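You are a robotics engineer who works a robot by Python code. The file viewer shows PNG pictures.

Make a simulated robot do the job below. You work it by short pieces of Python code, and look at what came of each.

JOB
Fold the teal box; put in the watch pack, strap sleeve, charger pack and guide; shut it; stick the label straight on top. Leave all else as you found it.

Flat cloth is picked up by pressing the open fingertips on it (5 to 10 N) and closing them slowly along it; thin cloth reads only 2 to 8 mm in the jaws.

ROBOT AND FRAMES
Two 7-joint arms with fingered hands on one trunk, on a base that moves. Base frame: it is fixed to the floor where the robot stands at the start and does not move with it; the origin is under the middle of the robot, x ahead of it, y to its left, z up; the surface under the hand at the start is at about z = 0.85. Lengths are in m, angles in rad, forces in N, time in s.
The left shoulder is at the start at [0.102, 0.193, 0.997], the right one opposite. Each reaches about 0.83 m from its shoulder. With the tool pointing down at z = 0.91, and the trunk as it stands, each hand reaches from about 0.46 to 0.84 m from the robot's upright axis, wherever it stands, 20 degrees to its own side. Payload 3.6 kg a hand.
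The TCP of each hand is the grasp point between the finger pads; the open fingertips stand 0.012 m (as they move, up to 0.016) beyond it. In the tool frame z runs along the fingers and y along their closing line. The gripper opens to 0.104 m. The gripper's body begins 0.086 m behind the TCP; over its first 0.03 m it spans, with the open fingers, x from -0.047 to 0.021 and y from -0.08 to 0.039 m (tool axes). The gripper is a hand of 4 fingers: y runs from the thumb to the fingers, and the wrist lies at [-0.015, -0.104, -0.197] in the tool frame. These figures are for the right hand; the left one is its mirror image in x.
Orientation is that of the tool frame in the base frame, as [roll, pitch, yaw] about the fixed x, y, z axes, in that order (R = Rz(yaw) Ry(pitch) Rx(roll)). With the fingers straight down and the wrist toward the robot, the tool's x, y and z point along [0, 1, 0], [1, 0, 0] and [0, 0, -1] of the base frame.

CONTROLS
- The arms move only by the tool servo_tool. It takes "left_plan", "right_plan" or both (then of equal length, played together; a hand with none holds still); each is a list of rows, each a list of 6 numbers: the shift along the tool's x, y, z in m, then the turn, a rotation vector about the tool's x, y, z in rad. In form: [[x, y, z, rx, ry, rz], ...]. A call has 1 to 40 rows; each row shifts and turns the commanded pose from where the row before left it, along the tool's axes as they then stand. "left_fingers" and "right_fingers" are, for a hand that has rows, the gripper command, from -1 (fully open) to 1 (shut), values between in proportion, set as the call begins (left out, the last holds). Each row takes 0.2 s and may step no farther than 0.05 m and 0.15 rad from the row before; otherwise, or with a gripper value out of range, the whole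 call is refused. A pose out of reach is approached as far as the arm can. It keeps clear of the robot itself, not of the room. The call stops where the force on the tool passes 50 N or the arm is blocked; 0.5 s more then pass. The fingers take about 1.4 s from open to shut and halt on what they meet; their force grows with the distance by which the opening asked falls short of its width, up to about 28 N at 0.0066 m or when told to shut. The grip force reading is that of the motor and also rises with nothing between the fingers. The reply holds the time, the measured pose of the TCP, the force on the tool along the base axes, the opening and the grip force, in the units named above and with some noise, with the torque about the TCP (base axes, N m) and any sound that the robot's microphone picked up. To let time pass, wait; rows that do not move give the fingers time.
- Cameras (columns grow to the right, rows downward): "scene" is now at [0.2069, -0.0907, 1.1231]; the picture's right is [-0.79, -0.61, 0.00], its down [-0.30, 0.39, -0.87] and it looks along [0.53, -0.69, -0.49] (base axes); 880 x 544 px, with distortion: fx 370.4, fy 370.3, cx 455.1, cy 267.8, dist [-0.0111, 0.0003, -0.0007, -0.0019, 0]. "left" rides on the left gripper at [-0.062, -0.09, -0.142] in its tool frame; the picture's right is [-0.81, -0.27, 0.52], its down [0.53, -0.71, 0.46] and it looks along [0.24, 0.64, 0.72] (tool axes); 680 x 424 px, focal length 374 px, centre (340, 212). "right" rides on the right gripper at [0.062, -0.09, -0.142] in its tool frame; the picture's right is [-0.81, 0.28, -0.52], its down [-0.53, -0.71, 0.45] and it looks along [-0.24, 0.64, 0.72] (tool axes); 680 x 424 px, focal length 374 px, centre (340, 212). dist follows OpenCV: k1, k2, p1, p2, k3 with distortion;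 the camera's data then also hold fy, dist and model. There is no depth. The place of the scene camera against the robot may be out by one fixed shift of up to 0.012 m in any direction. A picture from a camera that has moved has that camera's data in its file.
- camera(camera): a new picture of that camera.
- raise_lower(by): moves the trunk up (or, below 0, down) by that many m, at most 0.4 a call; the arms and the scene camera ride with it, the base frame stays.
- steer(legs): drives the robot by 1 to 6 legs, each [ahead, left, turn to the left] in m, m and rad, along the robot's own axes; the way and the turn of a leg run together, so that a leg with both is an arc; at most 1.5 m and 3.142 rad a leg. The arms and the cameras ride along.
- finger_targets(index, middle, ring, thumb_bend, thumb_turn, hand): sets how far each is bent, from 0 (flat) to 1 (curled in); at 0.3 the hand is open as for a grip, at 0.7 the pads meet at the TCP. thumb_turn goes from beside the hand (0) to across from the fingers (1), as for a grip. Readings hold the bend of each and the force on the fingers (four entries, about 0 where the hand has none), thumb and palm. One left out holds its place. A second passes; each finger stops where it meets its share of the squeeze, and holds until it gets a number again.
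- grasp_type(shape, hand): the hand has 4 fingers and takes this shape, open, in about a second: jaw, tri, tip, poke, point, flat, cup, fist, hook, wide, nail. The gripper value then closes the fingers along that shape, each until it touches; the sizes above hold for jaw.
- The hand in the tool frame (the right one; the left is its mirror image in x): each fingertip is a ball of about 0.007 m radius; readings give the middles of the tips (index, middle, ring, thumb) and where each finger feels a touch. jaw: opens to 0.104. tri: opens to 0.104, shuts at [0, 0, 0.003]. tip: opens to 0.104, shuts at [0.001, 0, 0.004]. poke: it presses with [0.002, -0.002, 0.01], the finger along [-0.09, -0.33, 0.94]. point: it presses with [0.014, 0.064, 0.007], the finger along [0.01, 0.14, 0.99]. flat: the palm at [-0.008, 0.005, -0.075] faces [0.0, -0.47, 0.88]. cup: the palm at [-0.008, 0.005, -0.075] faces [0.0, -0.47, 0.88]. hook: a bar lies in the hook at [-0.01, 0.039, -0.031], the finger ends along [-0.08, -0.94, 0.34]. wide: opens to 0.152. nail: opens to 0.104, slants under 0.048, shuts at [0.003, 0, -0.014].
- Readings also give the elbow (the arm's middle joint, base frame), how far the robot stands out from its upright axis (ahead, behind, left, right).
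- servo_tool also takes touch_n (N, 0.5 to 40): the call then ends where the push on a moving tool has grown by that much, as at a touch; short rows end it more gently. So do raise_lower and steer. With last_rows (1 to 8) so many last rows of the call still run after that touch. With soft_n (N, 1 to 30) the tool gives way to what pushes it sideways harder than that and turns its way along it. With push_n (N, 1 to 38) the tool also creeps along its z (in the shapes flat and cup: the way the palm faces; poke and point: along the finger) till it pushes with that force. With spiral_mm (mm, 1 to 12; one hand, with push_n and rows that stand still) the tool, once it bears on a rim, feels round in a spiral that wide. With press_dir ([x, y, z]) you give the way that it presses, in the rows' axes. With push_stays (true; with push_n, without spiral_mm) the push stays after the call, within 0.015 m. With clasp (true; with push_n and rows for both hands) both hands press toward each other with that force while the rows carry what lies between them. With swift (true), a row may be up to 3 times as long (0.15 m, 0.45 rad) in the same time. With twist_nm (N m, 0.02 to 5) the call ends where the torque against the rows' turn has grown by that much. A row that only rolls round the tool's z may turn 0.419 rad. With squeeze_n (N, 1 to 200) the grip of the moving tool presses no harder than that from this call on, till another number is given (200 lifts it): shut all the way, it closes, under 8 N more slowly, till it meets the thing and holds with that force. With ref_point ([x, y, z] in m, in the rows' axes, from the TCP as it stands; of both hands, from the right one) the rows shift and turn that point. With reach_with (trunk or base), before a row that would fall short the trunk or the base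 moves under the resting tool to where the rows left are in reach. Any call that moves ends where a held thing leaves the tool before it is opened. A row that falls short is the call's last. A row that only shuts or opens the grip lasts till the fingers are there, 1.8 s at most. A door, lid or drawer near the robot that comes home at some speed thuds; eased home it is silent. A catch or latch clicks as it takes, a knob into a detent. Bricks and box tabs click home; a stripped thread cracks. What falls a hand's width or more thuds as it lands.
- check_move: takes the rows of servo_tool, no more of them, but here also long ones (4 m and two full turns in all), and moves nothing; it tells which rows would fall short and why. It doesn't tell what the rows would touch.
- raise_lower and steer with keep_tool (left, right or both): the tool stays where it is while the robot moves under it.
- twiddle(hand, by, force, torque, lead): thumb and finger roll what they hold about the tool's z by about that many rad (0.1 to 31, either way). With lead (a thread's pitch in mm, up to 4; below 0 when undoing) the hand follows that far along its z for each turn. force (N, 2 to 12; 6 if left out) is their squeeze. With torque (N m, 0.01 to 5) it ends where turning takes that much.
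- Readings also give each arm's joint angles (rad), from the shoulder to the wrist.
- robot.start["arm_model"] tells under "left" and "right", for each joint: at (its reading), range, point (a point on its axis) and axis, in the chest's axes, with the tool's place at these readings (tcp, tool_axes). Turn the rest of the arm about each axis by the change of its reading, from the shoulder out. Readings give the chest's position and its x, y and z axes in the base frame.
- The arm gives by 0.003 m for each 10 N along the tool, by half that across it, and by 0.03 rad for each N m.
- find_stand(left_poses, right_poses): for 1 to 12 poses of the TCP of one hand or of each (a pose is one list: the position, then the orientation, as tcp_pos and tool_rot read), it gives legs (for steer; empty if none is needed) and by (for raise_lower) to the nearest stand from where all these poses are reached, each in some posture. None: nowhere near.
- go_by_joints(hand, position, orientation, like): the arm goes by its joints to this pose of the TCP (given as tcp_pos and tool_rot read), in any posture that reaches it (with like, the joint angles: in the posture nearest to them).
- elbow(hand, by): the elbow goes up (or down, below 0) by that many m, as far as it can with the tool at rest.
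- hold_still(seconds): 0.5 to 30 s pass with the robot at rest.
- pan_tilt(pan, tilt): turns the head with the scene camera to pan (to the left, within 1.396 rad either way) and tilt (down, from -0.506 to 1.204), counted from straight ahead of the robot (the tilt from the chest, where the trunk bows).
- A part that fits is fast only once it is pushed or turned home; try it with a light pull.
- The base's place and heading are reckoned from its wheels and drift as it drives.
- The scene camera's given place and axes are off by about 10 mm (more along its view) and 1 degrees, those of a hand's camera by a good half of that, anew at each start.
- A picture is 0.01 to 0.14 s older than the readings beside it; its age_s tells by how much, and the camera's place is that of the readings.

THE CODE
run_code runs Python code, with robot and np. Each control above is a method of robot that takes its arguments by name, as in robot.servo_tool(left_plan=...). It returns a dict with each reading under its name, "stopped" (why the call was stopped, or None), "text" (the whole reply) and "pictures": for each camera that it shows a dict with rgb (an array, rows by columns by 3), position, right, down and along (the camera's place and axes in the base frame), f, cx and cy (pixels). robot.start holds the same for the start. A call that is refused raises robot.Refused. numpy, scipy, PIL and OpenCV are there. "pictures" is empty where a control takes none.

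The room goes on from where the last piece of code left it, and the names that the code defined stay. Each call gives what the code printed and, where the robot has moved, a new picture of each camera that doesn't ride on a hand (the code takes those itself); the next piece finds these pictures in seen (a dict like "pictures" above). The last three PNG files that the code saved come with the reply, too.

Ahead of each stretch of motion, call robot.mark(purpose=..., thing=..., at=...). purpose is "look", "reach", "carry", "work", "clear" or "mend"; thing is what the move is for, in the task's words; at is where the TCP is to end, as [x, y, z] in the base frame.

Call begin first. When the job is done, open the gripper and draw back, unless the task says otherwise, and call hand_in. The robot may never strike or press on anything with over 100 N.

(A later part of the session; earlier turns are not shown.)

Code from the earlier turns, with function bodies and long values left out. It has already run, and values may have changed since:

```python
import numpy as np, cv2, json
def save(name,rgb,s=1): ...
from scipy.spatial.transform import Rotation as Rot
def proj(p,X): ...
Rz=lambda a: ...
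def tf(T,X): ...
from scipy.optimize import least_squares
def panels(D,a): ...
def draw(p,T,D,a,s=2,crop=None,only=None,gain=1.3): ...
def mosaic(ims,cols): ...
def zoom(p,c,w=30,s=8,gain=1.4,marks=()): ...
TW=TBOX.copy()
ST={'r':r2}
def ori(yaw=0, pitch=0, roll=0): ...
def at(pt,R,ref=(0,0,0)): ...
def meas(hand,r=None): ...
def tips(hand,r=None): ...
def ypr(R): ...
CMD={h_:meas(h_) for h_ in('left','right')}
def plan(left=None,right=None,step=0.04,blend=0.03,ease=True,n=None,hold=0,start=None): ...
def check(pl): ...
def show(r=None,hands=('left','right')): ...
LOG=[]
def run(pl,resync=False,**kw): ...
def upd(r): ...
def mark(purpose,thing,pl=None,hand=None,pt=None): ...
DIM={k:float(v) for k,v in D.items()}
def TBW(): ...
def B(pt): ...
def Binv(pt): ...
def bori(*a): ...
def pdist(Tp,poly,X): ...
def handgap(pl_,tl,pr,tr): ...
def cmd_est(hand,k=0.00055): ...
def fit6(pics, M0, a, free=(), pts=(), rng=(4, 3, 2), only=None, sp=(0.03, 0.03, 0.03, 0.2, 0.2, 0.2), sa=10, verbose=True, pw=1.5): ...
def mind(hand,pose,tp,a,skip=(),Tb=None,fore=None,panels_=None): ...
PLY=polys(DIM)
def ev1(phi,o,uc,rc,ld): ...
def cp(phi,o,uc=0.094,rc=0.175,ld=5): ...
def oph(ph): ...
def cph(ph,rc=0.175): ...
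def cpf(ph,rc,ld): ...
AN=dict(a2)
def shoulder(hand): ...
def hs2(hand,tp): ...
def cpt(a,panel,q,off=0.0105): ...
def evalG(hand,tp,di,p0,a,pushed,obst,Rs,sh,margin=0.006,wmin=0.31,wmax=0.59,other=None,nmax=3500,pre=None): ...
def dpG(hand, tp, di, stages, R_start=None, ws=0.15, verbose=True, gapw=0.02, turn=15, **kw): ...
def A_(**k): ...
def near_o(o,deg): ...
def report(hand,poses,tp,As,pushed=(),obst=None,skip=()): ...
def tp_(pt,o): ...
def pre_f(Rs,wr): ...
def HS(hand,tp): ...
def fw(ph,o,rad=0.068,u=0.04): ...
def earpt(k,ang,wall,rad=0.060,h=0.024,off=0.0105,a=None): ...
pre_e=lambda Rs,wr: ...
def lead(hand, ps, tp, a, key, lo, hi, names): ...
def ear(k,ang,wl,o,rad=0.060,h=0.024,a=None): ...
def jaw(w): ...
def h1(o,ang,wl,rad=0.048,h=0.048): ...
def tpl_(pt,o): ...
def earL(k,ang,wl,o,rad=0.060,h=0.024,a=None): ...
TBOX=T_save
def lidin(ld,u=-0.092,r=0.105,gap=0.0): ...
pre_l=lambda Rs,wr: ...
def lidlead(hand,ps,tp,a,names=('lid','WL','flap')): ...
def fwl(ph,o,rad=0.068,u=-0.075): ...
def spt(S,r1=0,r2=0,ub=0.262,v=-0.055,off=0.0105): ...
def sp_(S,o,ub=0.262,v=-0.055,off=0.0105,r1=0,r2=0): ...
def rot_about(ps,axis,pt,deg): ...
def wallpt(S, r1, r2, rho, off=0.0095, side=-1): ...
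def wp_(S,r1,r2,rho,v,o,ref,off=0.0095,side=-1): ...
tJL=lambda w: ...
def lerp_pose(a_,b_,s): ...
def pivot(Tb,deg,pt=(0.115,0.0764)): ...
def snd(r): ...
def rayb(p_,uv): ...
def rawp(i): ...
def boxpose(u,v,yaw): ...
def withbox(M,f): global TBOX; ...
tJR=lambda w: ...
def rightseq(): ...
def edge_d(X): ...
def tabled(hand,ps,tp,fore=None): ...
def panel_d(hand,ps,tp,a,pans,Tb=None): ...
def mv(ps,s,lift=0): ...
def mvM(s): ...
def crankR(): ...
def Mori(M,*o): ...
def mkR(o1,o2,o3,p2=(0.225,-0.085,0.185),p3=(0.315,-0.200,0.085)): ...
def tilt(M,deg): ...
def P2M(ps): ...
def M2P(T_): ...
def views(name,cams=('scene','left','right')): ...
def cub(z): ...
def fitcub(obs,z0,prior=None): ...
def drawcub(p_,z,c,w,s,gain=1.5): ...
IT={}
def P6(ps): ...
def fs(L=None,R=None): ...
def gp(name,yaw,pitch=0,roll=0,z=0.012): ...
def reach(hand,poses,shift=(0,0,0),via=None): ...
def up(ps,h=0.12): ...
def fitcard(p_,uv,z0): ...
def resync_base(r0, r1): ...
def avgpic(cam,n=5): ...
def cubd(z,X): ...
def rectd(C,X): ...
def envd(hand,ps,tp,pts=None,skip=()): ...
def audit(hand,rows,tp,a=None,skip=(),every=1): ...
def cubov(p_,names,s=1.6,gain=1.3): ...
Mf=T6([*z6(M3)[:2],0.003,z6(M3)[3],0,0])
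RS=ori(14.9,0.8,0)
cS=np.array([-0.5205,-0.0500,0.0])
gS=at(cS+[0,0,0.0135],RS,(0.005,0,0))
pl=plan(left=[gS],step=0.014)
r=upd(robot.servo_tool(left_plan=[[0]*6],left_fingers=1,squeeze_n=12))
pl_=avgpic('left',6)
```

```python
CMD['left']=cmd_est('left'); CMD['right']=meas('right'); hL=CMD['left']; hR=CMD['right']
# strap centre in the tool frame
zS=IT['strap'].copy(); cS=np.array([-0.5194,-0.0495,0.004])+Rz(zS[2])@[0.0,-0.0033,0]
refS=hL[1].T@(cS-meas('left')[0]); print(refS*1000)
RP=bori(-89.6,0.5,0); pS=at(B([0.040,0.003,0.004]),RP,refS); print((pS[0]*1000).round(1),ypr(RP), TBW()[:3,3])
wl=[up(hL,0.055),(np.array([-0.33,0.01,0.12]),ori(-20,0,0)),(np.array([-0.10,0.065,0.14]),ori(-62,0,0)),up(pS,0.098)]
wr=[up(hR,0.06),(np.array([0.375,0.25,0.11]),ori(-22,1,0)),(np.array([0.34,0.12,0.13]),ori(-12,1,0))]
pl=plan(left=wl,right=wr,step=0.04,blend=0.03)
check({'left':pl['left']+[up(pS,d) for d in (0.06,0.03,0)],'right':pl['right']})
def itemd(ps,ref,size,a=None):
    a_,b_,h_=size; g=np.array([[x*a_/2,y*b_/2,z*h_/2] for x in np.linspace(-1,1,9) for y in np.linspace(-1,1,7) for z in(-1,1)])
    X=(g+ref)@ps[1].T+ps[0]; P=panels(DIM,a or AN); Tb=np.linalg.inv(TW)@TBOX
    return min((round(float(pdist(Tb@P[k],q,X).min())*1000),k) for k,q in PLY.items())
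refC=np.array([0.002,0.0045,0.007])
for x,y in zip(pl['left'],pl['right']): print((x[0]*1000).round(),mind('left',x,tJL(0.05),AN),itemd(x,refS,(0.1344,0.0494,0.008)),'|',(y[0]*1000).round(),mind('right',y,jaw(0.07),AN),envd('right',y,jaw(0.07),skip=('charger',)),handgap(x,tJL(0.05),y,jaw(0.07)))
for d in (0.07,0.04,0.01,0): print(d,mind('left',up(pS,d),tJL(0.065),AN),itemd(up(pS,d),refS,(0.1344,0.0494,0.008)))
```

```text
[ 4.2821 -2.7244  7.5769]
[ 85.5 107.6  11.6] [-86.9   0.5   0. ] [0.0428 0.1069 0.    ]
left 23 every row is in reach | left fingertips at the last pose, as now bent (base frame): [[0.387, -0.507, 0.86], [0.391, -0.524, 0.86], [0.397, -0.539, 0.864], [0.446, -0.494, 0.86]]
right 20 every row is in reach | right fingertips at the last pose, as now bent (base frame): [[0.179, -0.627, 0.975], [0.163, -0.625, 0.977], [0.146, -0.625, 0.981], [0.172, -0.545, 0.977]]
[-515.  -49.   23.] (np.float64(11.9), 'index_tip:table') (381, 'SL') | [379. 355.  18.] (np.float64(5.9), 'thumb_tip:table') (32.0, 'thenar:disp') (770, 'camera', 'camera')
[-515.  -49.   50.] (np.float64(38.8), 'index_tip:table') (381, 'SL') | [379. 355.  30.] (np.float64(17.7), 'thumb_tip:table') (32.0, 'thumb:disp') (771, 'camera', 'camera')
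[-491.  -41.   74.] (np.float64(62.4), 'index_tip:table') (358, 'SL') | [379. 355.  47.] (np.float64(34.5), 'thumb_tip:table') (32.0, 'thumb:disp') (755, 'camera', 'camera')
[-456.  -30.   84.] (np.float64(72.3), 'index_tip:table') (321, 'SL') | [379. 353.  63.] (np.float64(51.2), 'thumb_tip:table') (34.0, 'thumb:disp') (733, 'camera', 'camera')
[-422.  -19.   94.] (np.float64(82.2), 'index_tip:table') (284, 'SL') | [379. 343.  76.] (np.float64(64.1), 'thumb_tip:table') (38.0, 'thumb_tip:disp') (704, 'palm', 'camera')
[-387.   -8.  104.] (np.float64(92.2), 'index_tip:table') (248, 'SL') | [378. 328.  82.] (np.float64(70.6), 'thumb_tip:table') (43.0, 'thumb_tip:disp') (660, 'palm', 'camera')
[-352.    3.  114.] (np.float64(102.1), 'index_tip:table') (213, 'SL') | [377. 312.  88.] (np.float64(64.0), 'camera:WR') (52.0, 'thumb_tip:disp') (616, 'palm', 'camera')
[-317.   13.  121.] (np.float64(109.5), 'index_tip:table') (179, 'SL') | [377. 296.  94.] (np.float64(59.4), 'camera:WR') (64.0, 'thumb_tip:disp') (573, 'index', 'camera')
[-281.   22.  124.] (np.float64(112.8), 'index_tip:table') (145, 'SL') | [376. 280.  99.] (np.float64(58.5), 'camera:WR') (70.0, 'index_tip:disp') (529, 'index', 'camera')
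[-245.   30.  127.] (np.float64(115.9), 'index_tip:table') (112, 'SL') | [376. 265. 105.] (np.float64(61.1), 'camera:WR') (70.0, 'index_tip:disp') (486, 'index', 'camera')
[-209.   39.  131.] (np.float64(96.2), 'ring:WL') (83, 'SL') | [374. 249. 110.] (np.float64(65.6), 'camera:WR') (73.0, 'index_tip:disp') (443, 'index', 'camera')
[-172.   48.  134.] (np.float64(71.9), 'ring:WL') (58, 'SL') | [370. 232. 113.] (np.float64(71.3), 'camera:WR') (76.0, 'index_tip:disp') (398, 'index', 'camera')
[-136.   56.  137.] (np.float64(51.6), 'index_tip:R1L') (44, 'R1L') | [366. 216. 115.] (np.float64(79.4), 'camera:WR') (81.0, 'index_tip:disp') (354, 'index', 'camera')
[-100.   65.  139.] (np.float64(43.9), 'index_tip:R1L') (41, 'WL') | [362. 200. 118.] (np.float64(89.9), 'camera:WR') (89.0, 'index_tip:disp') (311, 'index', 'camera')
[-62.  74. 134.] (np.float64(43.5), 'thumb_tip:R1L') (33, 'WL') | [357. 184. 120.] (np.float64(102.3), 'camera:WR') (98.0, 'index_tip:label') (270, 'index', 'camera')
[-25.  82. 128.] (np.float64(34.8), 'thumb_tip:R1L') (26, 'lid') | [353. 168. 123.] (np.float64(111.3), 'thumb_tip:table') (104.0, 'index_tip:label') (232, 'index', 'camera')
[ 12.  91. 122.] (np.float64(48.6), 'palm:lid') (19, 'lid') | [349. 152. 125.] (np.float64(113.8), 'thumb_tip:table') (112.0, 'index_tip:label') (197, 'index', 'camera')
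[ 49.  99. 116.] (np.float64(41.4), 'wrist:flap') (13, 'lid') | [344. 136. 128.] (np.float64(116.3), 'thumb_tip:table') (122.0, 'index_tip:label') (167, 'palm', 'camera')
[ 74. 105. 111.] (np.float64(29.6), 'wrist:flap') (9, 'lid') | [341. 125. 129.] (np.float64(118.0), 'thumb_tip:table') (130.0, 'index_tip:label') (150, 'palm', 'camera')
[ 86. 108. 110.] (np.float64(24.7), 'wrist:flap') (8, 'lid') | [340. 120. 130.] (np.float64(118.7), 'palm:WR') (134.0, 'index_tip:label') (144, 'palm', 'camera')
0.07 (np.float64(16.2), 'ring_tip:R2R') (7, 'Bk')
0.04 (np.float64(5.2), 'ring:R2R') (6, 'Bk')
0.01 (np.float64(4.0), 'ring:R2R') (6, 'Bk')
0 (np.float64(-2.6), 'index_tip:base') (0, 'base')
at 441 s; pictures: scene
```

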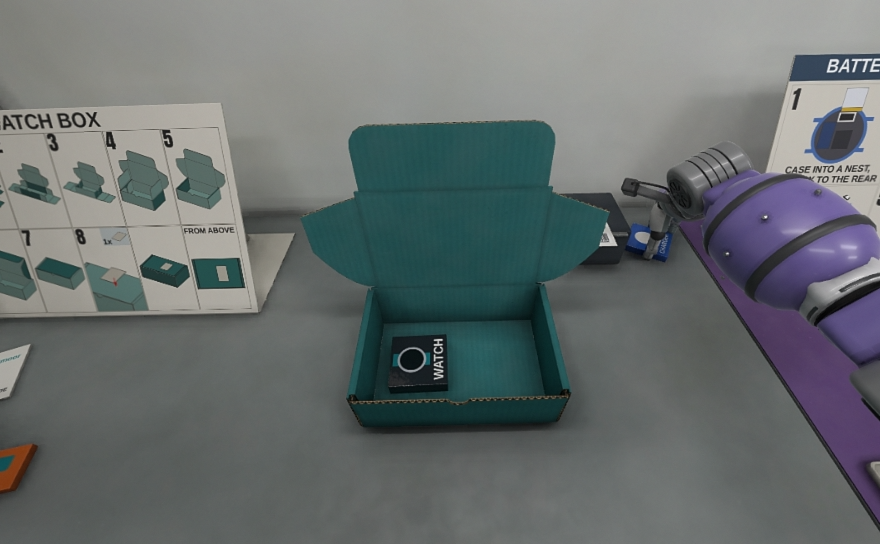

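```python
pS=at(B([0.036,0.002,0.0075]),RP,refS); hov=at(B([0.036,-0.004,0.103]),RP,refS)
wl=[up(hL,0.055),(np.array([-0.33,0.0,0.12]),ori(-20,0,0)),(np.array([-0.10,0.055,0.14]),ori(-62,0,0)),hov]
pl=plan(left=wl,right=wr,step=0.04,blend=0.03)
mark('carry','strap sleeve',pt=pS[0])
r=run(pl); show(); snd(r)
pl_=avgpic('left',3); pr_=avgpic('right',3); ps_=avgpic('scene',2)
def heldov(im,p_,ps,ref,size,s):
    a_,b_,h_=size; C={(x,y,z):ps[0]+ps[1]@(ref+[x*a_/2,y*b_/2,z*h_/2]) for x in(-1,1) for y in(-1,1) for z in(-1,1)}
    for k1 in C:
        for k2 in C:
            if k1<k2 and sum(a!=b for a,b in zip(k1,k2))==1:
                uv=(proj(p_,tf(TW,[C[k1],C[k2]]))+.5)*s-.5
                cv2.line(im,tuple(np.round(uv[0]*4).astype(int)),tuple(np.round(uv[1]*4).astype(int)),(255,255,0),1,cv2.LINE_AA,2)
    return im
save('a.png',heldov(draw(pl_,TBOX,DIM,AN,s=1.6),pl_,meas('left'),refS,(0.1344,0.0494,0.008),1.6))
save('b.png',heldov(draw(pr_,TBOX,DIM,AN,s=1.6),pr_,meas('right'),refC,(0.070,0.070,0.012),1.6))
save('c.png',heldov(draw(ps_,TBOX,DIM,AN,s=2.5),ps_,meas('left'),refS,(0.1344,0.0494,0.008),2.5)[400:1150,700:1700])
```

```text
t 445.5 stopped: None {'left_touch': [[-0.006, 0.0237, 0.0035], [0.0104, 0.0227, 0.0052], [0.0277, 0.0229, 0.0061], [-0.0006, -0.0253, 0.003]], 'right_touch': [[0.0062, 0.0392, 0.0022], [-0.0104, 0.0392, 0.0045], [-0.0285, 0.0379, 0.0019], [0.0001, -0.0306, 0.0033]], "left joints allow a turn about the tool's z of": [2.793, -2.967], "right joints allow a turn about the tool's z of": [1.745, -4.014]}
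  left tcp [ 82.1  97.  112.6] cmd err [ 0.2 -3.5  2. ] ypr [-87.1   0.7   0. ] F [ 1.5 -0.8 -0.6] gap 0.0436 ff [6.2, 3.6, 0.5, 0.0, 10.3, 0.0] bend [0.54, 0.54, 0.57, 0.52, 1.0]
     tips [[111.0, 91.8, 108.6], [109.5, 109.4, 109.2], [106.4, 124.8, 113.9], [51.3, 95.2, 109.6]] elbow [-260.  -38.  220.] q [ 1.41  0.43 -1.03  1.82  1.36 -1.33 -0.4 ]
  right tcp [339.9 119.5 131.7] cmd err [-0.1 -0.5  1.7] ypr [-12.    1.3   0.1] F [ 0.5 -0.8 -0.3] gap 0.0706 ff [3.2, 7.0, 2.4, 0.0, 12.6, 0.0] bend [0.37, 0.42, 0.42, 0.49, 1.0]
     tips [[344.3, 165.6, 127.6], [360.4, 158.7, 128.8], [376.4, 155.7, 132.2], [332.9, 84.2, 127.7]] elbow [ 540. -189.  287.] q [ 0.86  1.29 -0.48  2.32  0.78 -1.43  1.11]
at 445 s; pictures: scene, a.png, b.png, c.png
```

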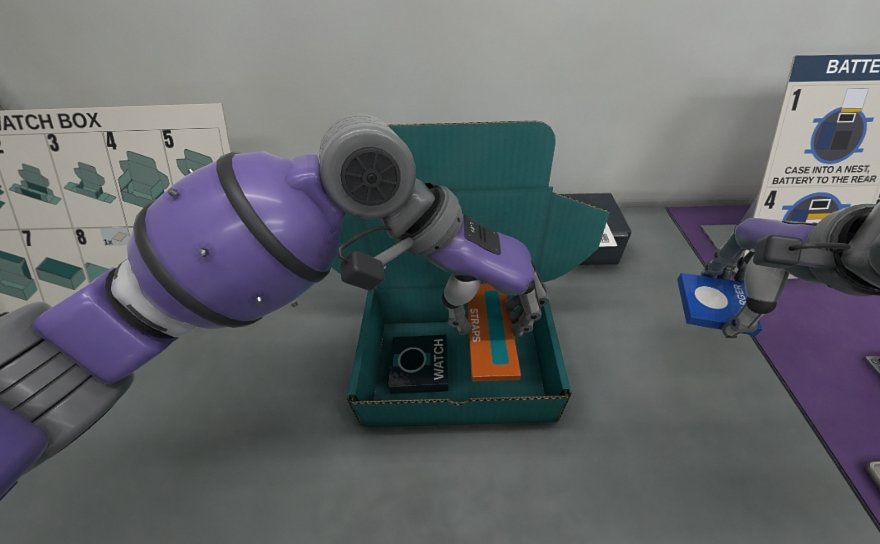

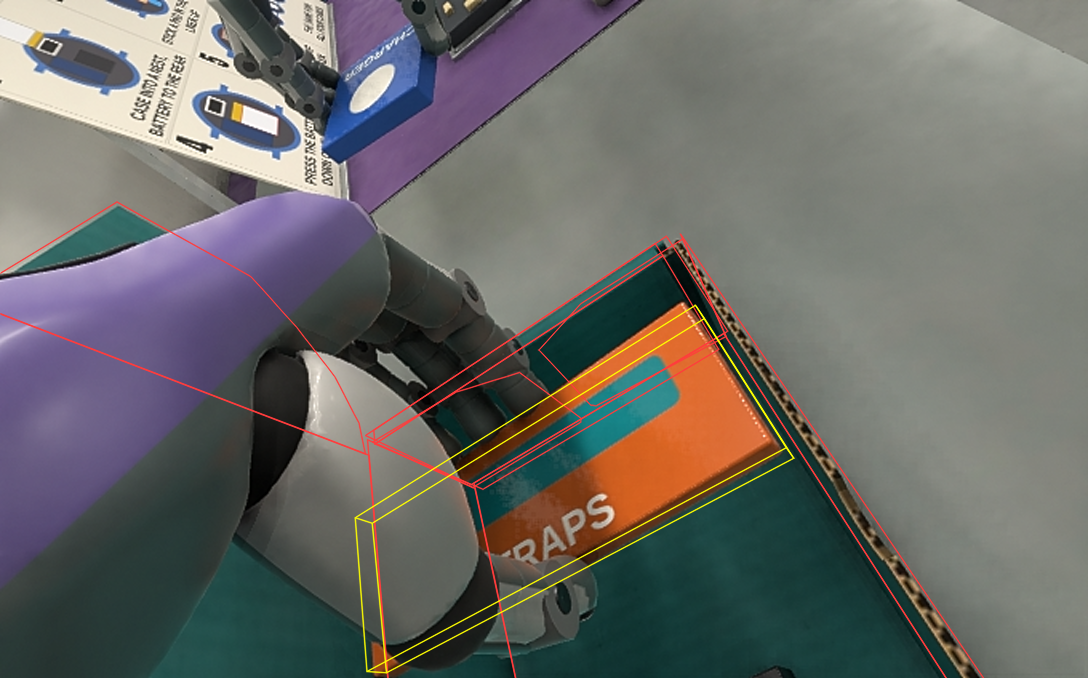

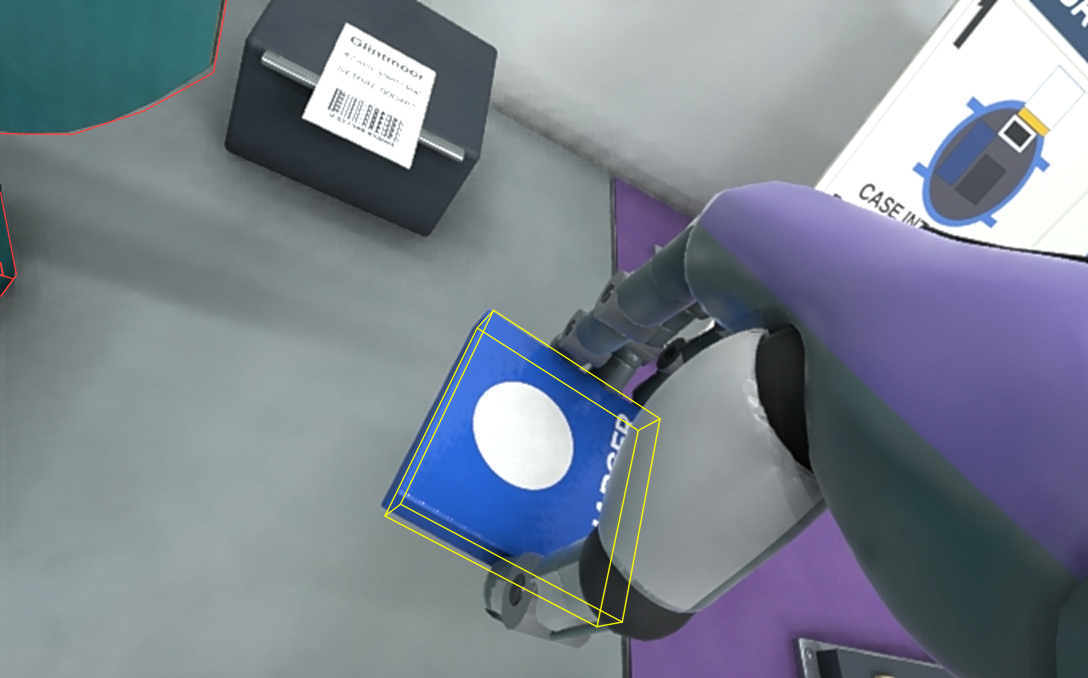

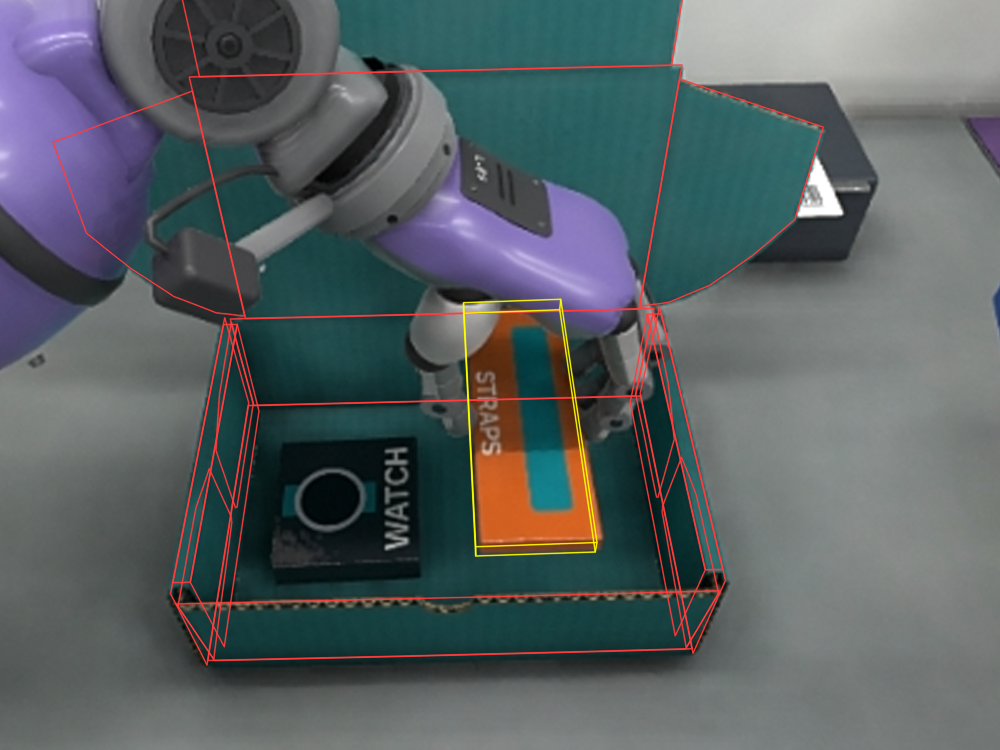

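```python
save('a.png',mosaic([zoom(pl_,(428,192),w=25,s=8),zoom(pl_,(482,276),w=25,s=8),zoom(pl_,(240,405),w=25,s=8),zoom(ps_,(475,372),w=25,s=8),zoom(ps_,(515,372),w=25,s=8),zoom(ps_,(480,292),w=25,s=8,gain=2)],3))
```

```text
at 445 s; pictures: a.png
```

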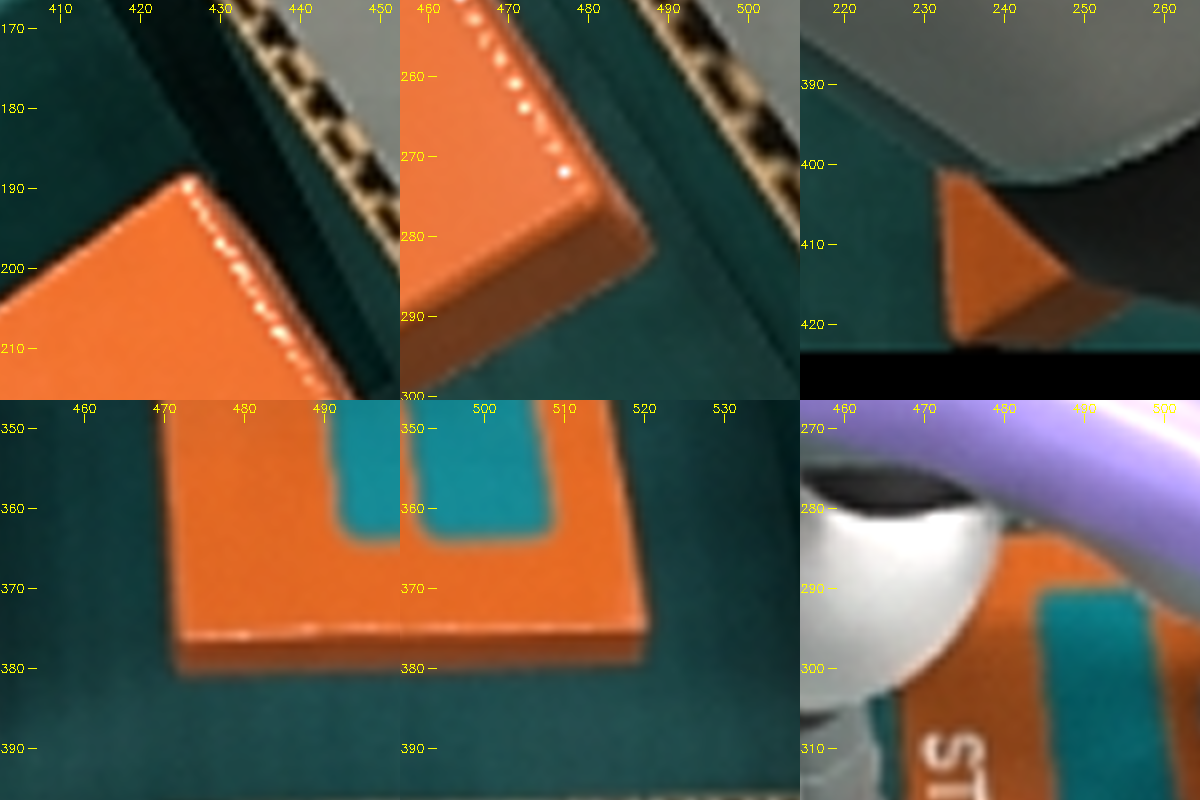

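```python
hL=meas('left')
def fitheld(obs,ps,ref0,size,prior=(0.01,0.01,0.004,0.2,0.2,0.2),fs_=None):
    def pts(z,k):
        sz=np.array(size)+(z[6:9] if fs_ else 0)
        return ps[0]+ps[1]@(ref0+z[:3]+Rot.from_rotvec(z[3:6]).as_matrix()@(np.array(k)*sz/2))
    def f(z): return np.concatenate([proj(p_,tf(TW,[pts(z,k)]))[0]-uv for p_,k,uv in obs]+[z[:6]/prior]+([z[6:9]/fs_] if fs_ else []))
    so=least_squares(f,np.zeros(9 if fs_ else 6),x_scale=[.001]*3+[.01]*3+([.001]*3 if fs_ else [])); z=so.x
    print('ref',((ref0+z[:3])*1000).round(1),'rot',np.degrees(z[3:6]).round(1),'ds',(z[6:]*1000).round(1),'res',so.fun[:2*len(obs)].round(1))
    return z,pts
obs=[(pl_,(-1,1,-1),(426,187.3)),(pl_,(-1,-1,-1),(482.5,275.3)),(pl_,(-1,-1,1),(488.8,282)),(pl_,(1,-1,-1),(233,424.5)),
     (ps_,(-1,-1,-1),(471.4,376.6)),(ps_,(-1,1,-1),(520.8,375.4)),(ps_,(-1,-1,1),(471.5,381)),(ps_,(-1,1,1),(520,379.5))]
z,ptsS=fitheld(obs,hL,refS,(0.1344,0.0494,0.008),fs_=(0.002,0.002,0.001))
for k in [(-1,-1,1),(-1,1,1),(1,-1,1),(1,1,1)]: print(k,(Binv(ptsS(z,k))*1000).round(1))
print(Binv(hL[0])*1000)
M_,a_=fit6([pl_,ps_,pr_],Mf,AN,free=('F','lid'),rng=(4,3,2))
```

```text
ref [ 6.7 -1.5 10.5] rot [ 2.  -2.9 -1.3] ds [1.4 1.4 0.3] res [ 0.1  1.   0.6 -0.3  0.8 -0.  -0.  -0.5  0.5 -0.6  0.6 -1.3  0.1 -0.7  0.4 -1.1]
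(-1, -1, 1) [ 13.7 -73.7 102.1]
(-1, 1, 1) [ 64.4 -72.4 100.8]
(1, -1, 1) [10.  61.9 95.1]
(1, 1, 1) [60.7 63.2 93.9]
[ 38.7418 -11.7784 112.6   ]
base at [ 43.  105.9   2.5] yaw,roll,pitch [ 1.8 -0.7 -0.7] {'F': 74.0, 'lid': -0.7} n [1, 42, 1] rms 0.63
at 445 s; pictures: none, as the robot has not moved
```

```python
CMD['left']=meas('left'); h=CMD['left']
pS=(B([0.0375,-0.0045,0.0172]),bori(-89.9,0.5,0))
pl=plan(left=[up(pS,0.078),pS],step=0.028,blend=0.01); pl['left']=pl['left'][:-1]+[lerp_pose(pl['left'][-2],pS,0.7),pS]
print([(Binv(x[0])*1000).round(1).tolist() for x in pl['left']])
mark('carry','strap sleeve',pt=pS[0])
r=run(pl); show(hands=('left',)); snd(r)
if np.linalg.norm(r['left_ft_force'])<8:
    mark('clear','strap sleeve',pt=pS[0]+[0,0,0.09])
    r=upd(robot.servo_tool(left_plan=[[0]*6],left_fingers=1-2*0.060/0.104)); show(hands=('left',)); snd(r)
pl_=avgpic('left',2)
save('a.png',draw(pl_,TBOX,DIM,AN,s=1.6))
```

```text
[[38.0, -7.5, 102.3], [37.5, -4.5, 78.0], [37.5, -4.5, 53.2], [37.5, -4.5, 28.4], [37.5, -4.5, 20.5], [37.5, -4.5, 17.2]]
t 447.0 stopped: None {'left_touch': [[-0.0056, 0.0233, 0.0039], [0.0107, 0.0232, 0.0055], [0.0278, 0.0223, 0.0049], [0.0, -0.0262, 0.0029]], 'right_touch': [[0.0064, 0.0385, 0.0031], [-0.0111, 0.0392, 0.0037], [-0.0279, 0.0381, 0.0022], [-0.0002, -0.0316, 0.0036]], "left joints allow a turn about the tool's z of": [2.618, -2.443]}
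  left tcp [ 80.9 105.3  18.5] cmd err [0.5 1.1 1.3] ypr [-87.1   0.7   0.2] F [ 0.1 -1.1  1.8] gap 0.0436 ff [5.6, 3.3, 3.6, 0.2, 10.4, 0.0] bend [0.54, 0.54, 0.58, 0.52, 1.0]
     tips [[109.9, 100.2, 14.5], [108.4, 117.7, 15.2], [105.2, 133.1, 19.9], [50.2, 103.5, 15.5]] elbow [-254.  -61.  183.] q [ 1.26  0.42 -1.09  1.68  1.27 -1.18 -0.57]
t 448.2 stopped: None {'left_mean force': [-0.1, -0.02, 0.12], 'right_mean force': [0.09, -0.27, -0.53], 'right_touch': [[0.0061, 0.0389, 0.0026], [-0.0109, 0.0391, 0.0032], [-0.0281, 0.0378, 0.0024], [0.0009, -0.0315, 0.0042]], "left joints allow a turn about the tool's z of": [2.618, -2.443]}
  left tcp [ 80.7 105.3  18.1] cmd err [0.3 1.2 0.9] ypr [-87.1   0.7  -0.2] F [ 0.2  0.4 -0.2] gap 0.058 ff [0.0, 0.0, 0.1, 0.0, 0.0, 0.0] bend [0.47, 0.47, 0.48, 0.5, 1.0]
     tips [[117.0, 101.4, 15.0], [117.6, 119.4, 14.5], [116.4, 134.1, 18.3], [43.5, 103.4, 14.6]] elbow [-255.  -64.  179.] q [ 1.26  0.42 -1.09  1.68  1.27 -1.18 -0.57]
at 448 s; pictures: scene, a.png
```

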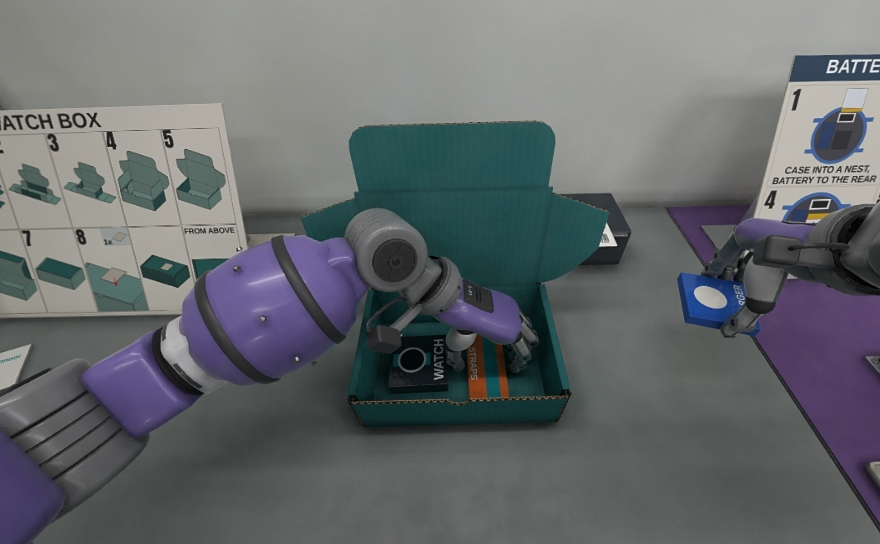

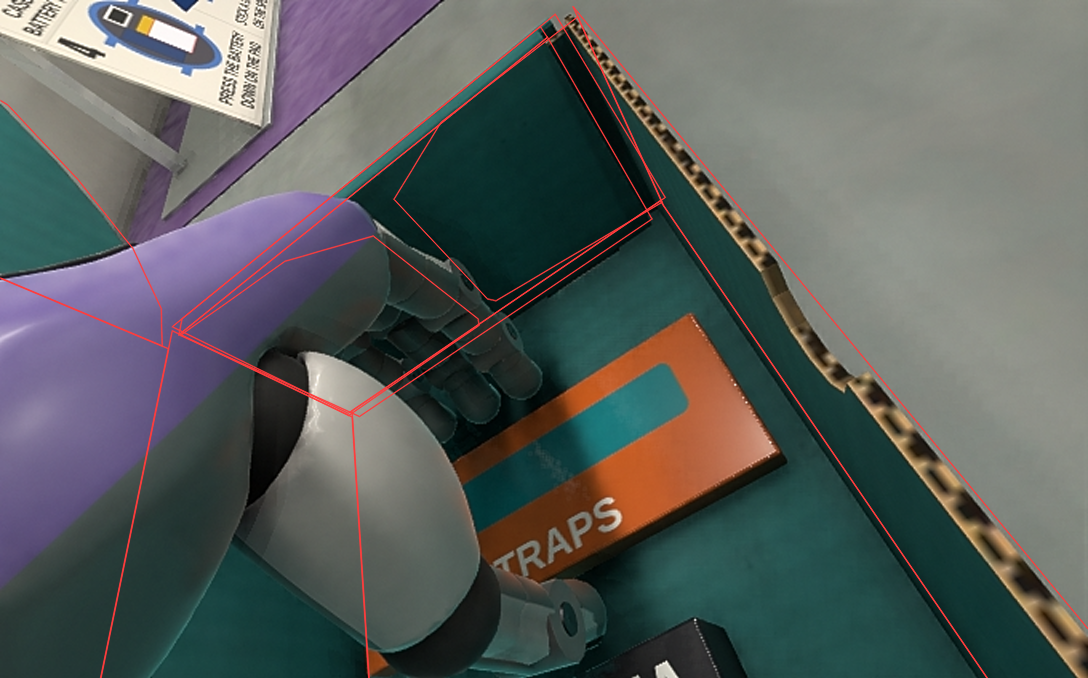

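```python
r=ST['r']; print([k for k in r if k.startswith('left')])
seen_=set()
for i,x in enumerate(LOG):
    for h_ in ('left','right'):
        sh=[x[k] for k in x if k.startswith(h_) and 'shape' in k]
        if sh and sh[0] in ('nail','tip','wide'):
            key=(h_,sh[0],round(x[h_+'_finger_gap']/0.004))
            if key in seen_: continue
            seen_.add(key)
            p_,R=meas(h_,x); print(i,h_,sh[0],x[h_+'_finger_gap'],(((tips(h_,x)-p_)@R)*1000).round(1).tolist(),x[h_+'_bend'],x.get(h_+'_touch'))
```

```text
['left_tcp_pos', 'left_tool_rot', 'left_ft_force', 'left_mean force', 'left_wrist_torque', 'left_finger_gap', 'left_grip_force', 'left_shape', 'left_bend', 'left_finger forces', 'left_fingertips', 'left_joint angles', 'left_elbow', "left joints allow a turn about the tool's z of"]
4 right nail 0.0977 [[-0.4, 58.2, 1.5], [-9.5, -2.9, -42.2], [-24.5, -7.3, -52.3], [-0.3, -59.0, 1.3]] [0.31, 0.9, 0.93, 0.3, 0.97] None
5 right nail 0.0407 [[0.6, 26.6, -13.1], [-9.2, -4.1, -46.6], [-25.4, -6.7, -55.6], [1.1, -28.8, -14.6]] [0.64, 0.93, 0.95, 0.42, 1.0] None
12 right nail 0.0666 [[-0.8, 40.9, -1.0], [-9.2, -4.1, -46.6], [-25.4, -6.7, -55.6], [-0.8, -40.7, 0.5]] [0.45, 0.93, 0.95, 0.41, 1.0] None
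16 right nail 0.0424 [[0.8, 27.9, -13.6], [-9.2, -4.1, -46.6], [-25.4, -6.7, -55.6], [1.4, -29.8, -15.3]] [0.63, 0.93, 0.95, 0.41, 1.0] None
21 right nail 0.0533 [[-0.1, 32.9, -10.3], [-9.2, -4.1, -46.6], [-25.4, -6.7, -55.6], [-0.5, -34.7, -11.5]] [0.56, 0.93, 0.95, 0.38, 1.0] None
27 left nail 0.0948 [[-0.8, 54.8, 4.3], [9.7, -4.3, -46.0], [25.0, -7.3, -51.3], [-0.3, -59.2, 2.7]] [0.32, 0.92, 0.92, 0.34, 0.99] None
28 left nail 0.0907 [[-0.0, 58.0, 2.1], [8.4, -4.0, -46.4], [25.2, -6.9, -55.0], [-0.7, -60.5, 1.3]] [0.31, 0.93, 0.95, 0.36, 0.98] [[0.0006, 0.0578, 0.0075], None, None, [-0.0003, -0.0602, 0.0073]]
29 left nail 0.0895 [[0.0, 53.9, 4.7], [8.4, -4.0, -46.4], [25.2, -6.9, -55.0], [-2.0, -55.4, 2.0]] [0.34, 0.93, 0.95, 0.36, 0.97] [[-0.0007, 0.0573, 0.0086], None, None, [-0.0019, -0.0562, 0.0089]]
32 right nail 0.0598 [[0.5, 37.1, -5.0], [-9.2, -4.1, -46.6], [-25.4, -6.7, -55.6], [0.4, -37.4, -5.4]] [0.5, 0.93, 0.95, 0.38, 1.0] None
33 left nail 0.0859 [[-0.3, 49.4, 3.9], [8.4, -4.0, -46.4], [25.2, -6.9, -55.0], [-1.0, -55.9, 2.3]] [0.37, 0.93, 0.95, 0.38, 0.98] [[-0.0029, 0.0545, 0.0099], None, None, [-0.0003, -0.0561, 0.009]]
36 left nail 0.0987 [[-0.2, 57.7, 2.4], [8.4, -4.0, -46.4], [25.2, -6.9, -55.0], [-1.2, -59.3, 2.0]] [0.3, 0.93, 0.95, 0.33, 0.97] None
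37 left nail 0.1026 [[-0.9, 57.9, 2.0], [8.4, -4.0, -46.4], [25.2, -6.9, -55.0], [-1.2, -59.3, 2.0]] [0.3, 0.93, 0.95, 0.3, 0.97] [[-0.0013, 0.0572, 0.0072], None, None, None]
49 left nail 0.0399 [[-1.8, 27.2, -15.0], [8.8, -4.2, -48.4], [25.2, -6.9, -55.0], [-1.2, -27.6, -15.5]] [0.65, 0.93, 0.95, 0.43, 1.0] None
51 left nail 0.0001 [[-4.5, 3.0, -14.2], [7.8, -3.9, -52.0], [25.5, -6.9, -60.1], [-3.5, -10.6, -15.2]] [0.76, 0.96, 0.98, 0.5, 1.0] [[-0.0081, -0.001, -0.0067], None, None, [-0.002, -0.0064, -0.0152]]
at 448 s; pictures: none, as the robot has not moved
```

```python
IT.pop('strap',None); IT.pop('charger',None)
CMD['left']=meas('left'); CMD['right']=meas('right'); hL=CMD['left']; hR=CMD['right']
RG=ori(26.2,1.0,0); gG=at([*IT['guide'][:2],0.0115],RG,(0.002,0,0))
RC=bori(0,1.8,0); pC=at(B([0.037,0.001,0.0175]),RC,refC)
wl=[up(hL,0.10),(np.array([-0.10,0.06,0.135]),ori(-62,0,0)),(np.array([-0.36,0.03,0.12]),ori(-10,0,0)),up(gG,0.04)]
wr=[(np.array([0.22,0.09,0.135]),ori(-5,1.5,0)),up(pC,0.088)]
pl=plan(left=wl,right=wr,step=0.042,blend=0.03)
n=len(pl['left']); pr2=plan(right=wr,n=n-5,blend=0.03)['right']; pl['right']=[hR]*5+pr2
check({'left':pl['left']+[gG],'right':pl['right']+[up(pC,0.04),pC]})
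for x,y in zip(pl['left'],pl['right']): print((x[0]*1000).round(),mind('left',x,tJL(0.06),AN),envd('left',x,tJL(0.06)),'|',(y[0]*1000).round(),mind('right',y,jaw(0.07),AN),itemd(y,refC,(0.07,0.07,0.012)),handgap(x,tJL(0.06),y,jaw(0.07)))
print(envd('left',gG,tJL(0.104),skip=('guide',)),mind('right',up(pC,0.004),jaw(0.084)+[0,0.002,0],AN))
```

```text
left 23 every row is in reach | left fingertips at the last pose, as now bent (base frame): [[1.089, -0.345, 0.86], [1.104, -0.334, 0.86], [1.115, -0.324, 0.864], [1.046, -0.284, 0.859]]
right 24 every row is in reach | right fingertips at the last pose, as now bent (base frame): [[0.437, -0.547, 0.868], [0.421, -0.548, 0.87], [0.404, -0.553, 0.873], [0.41, -0.469, 0.869]]
[ 81. 105.  31.] (np.float64(10.3), 'ring:R2R') (163.0, 'ring:label') | [340. 120. 132.] (np.float64(119.1), 'palm:WR') (102, 'WR') (197, 'palm', 'camera')
[ 81. 105.  60.] (np.float64(14.0), 'ring_tip:R2R') (164.0, 'ring:label') | [340. 120. 132.] (np.float64(119.1), 'palm:WR') (102, 'WR') (177, 'palm', 'camera')
[ 81. 105. 101.] (np.float64(25.5), 'wrist:flap') (174.0, 'ring_tip:label') | [340. 120. 132.] (np.float64(119.1), 'palm:WR') (102, 'WR') (153, 'palm', 'camera')
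[ 51.  98. 121.] (np.float64(41.3), 'wrist:flap') (203.0, 'ring_tip:label') | [340. 120. 132.] (np.float64(119.1), 'palm:WR') (102, 'WR') (167, 'palm', 'camera')
[ 11.  88. 125.] (np.float64(48.0), 'thumb_tip:R1L') (235.0, 'ring:disp') | [340. 120. 132.] (np.float64(119.1), 'palm:WR') (102, 'WR') (199, 'index', 'camera')
[-29.  78. 128.] (np.float64(34.2), 'thumb_tip:R1L') (257.0, 'wrist:card') | [335. 118. 132.] (np.float64(114.9), 'palm:WR') (97, 'WR') (230, 'index', 'camera')
[-69.  68. 132.] (np.float64(45.0), 'middle_tip:R1L') (240.0, 'thumb_tip:card') | [323. 115. 132.] (np.float64(105.4), 'index:WR') (86, 'WR') (256, 'index', 'camera')
[-109.   59.  134.] (np.float64(39.3), 'index_tip:R1L') (223.0, 'ring_tip:card') | [306. 111. 133.] (np.float64(89.9), 'index:WR') (72, 'WR') (280, 'index', 'camera')
[-145.   55.  132.] (np.float64(51.4), 'index_tip:R1L') (193.0, 'ring_tip:card') | [289. 107. 133.] (np.float64(75.6), 'index:WR') (61, 'WR') (302, 'palm', 'camera')
[-181.   51.  130.] (np.float64(69.1), 'ring:WL') (168.0, 'ring_tip:card') | [272. 103. 134.] (np.float64(63.1), 'index:WR') (53, 'WR') (324, 'palm', 'camera')
[-217.   47.  128.] (np.float64(94.4), 'ring:WL') (151.0, 'ring_tip:card') | [255.  99. 134.] (np.float64(53.6), 'index:WR') (51, 'WR') (346, 'palm', 'camera')
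[-252.   42.  126.] (np.float64(114.7), 'index_tip:table') (144.0, 'ring_tip:card') | [238.  94. 134.] (np.float64(48.5), 'index:WR') (51, 'R1R') (368, 'palm', 'camera')
[-288.   38.  124.] (np.float64(112.6), 'index_tip:table') (146.0, 'ring_tip:card') | [220.  92. 134.] (np.float64(47.7), 'index:WR') (41, 'R1R') (377, 'camera', 'camera')
[-324.   34.  122.] (np.float64(110.6), 'index_tip:table') (148.0, 'ring_tip:card') | [203.  92. 132.] (np.float64(43.5), 'middle:WR') (35, 'R1R') (382, 'camera', 'camera')
[-360.   31.  119.] (np.float64(107.5), 'index_tip:table') (149.0, 'ring_tip:card') | [185.  94. 129.] (np.float64(38.4), 'thumb_tip:R1R') (32, 'R1R') (389, 'camera', 'camera')
[-400.   38.  108.] (np.float64(97.0), 'index_tip:table') (139.0, 'ring_tip:card') | [168.  96. 127.] (np.float64(31.4), 'thumb_tip:R1R') (29, 'R1R') (400, 'camera', 'camera')
[-439.   46.   97.] (np.float64(85.7), 'index_tip:table') (123.0, 'ring_tip:guide') | [151.  98. 124.] (np.float64(28.9), 'thumb_tip:R1R') (26, 'R1R') (411, 'camera', 'camera')
[-478.   54.   86.] (np.float64(74.4), 'index_tip:table') (92.0, 'ring_tip:guide') | [134.  99. 121.] (np.float64(27.8), 'middle_tip:R1R') (23, 'R1R') (424, 'camera', 'camera')
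[-517.   62.   74.] (np.float64(63.2), 'index_tip:table') (67.0, 'ring_tip:guide') | [116. 101. 118.] (np.float64(29.2), 'ring:lid') (21, 'R1R') (439, 'camera', 'camera')
[-557.   69.   63.] (np.float64(51.8), 'thumb_tip:table') (50.0, 'middle_tip:guide') | [ 99. 103. 115.] (np.float64(25.9), 'ring:lid') (28, 'R1R') (455, 'camera', 'camera')
[-584.   75.   55.] (np.float64(43.8), 'thumb_tip:table') (42.0, 'thumb_tip:guide') | [ 87. 104. 113.] (np.float64(23.6), 'ring:lid') (36, 'R2R') (467, 'camera', 'camera')
[-596.   77.   52.] (np.float64(40.3), 'thumb_tip:table') (38.0, 'thumb_tip:guide') | [ 82. 105. 112.] (np.float64(22.6), 'ring:lid') (40, 'R2R') (473, 'camera', 'camera')
(35.0, 'ring:wallL') (np.float64(13.3), 'thumb_tip:base')
at 448 s; pictures: scene
```

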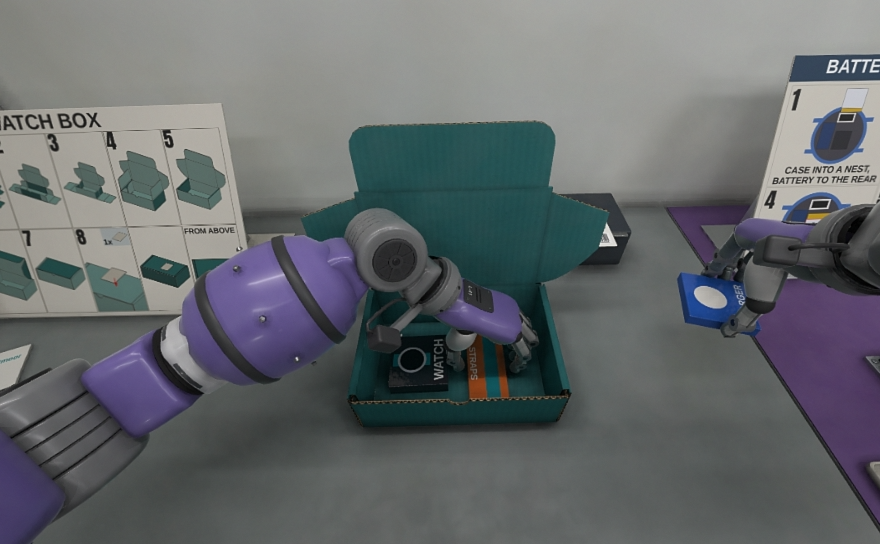

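```python
mark('carry','charger pack',pt=pC[0])
r=run(pl); show(); snd(r)
pl_=avgpic('left',6); pr_=avgpic('right',2)
save('a.png',cubov(pl_,['guide'],s=1.6,gain=1.1))
save('b.png',heldov(draw(pr_,TBOX,DIM,AN,s=1.6),pr_,meas('right'),refC,(0.070,0.070,0.012),1.6))
C=cub(IT['guide']); cs=[proj(pl_,tf(TW,[C[k]]))[0] for k in [(1,-1,1),(1,1,1),(-1,-1,1)]]; print(cs)
save('c.png',mosaic([zoom(pl_,c,w=20,s=12,gain=1.1) for c in cs],3))
```

```text
t 453.1 stopped: None {'right_touch': [[0.0059, 0.0384, 0.0024], [-0.0113, 0.038, 0.0041], [-0.0273, 0.0377, 0.0026], [0.0, -0.0297, 0.0027]], "left joints allow a turn about the tool's z of": [0.0, -2.094], "right joints allow a turn about the tool's z of": [0.175, -4.363]}
  left tcp [-595.7   77.3   52.8] cmd err [-0.   0.1  1.3] ypr [26.2  1.1  0.1] F [ 0.8  0.3 -0.3] gap 0.0588 ff [0.0, 0.0, 0.1, 0.0, 0.0, 0.0] bend [0.47, 0.46, 0.47, 0.49, 1.0]
     tips [[-606.4, 112.2, 49.9], [-623.0, 107.7, 49.4], [-636.2, 98.7, 53.4], [-579.3, 43.9, 49.1]] elbow [-451. -272.  347.] q [ 0.91  1.56 -0.87  1.31  1.48 -0.55  0.26]
  right tcp [ 83.3 106.5 111.1] cmd err [ 1.4  1.5 -1.3] ypr [ 2.2  1.5 -0.2] F [-0.5 -0.5  0.3] gap 0.0704 ff [4.1, 6.8, 1.5, 0.1, 12.2, 0.0] bend [0.37, 0.42, 0.42, 0.49, 0.99]
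     tips [[76.8, 151.3, 105.8], [93.6, 149.6, 108.5], [109.3, 150.4, 111.7], [83.2, 70.3, 106.7]] elbow [357. -45. 173.] q [ 1.22  0.48 -0.99  2.27  0.38 -1.91  1.16]
[array([463.9699, 391.3077]), array([393.1495, 239.9522]), array([355.1208, 441.5144])]
at 453 s; pictures: scene, a.png, b.png, c.png
```

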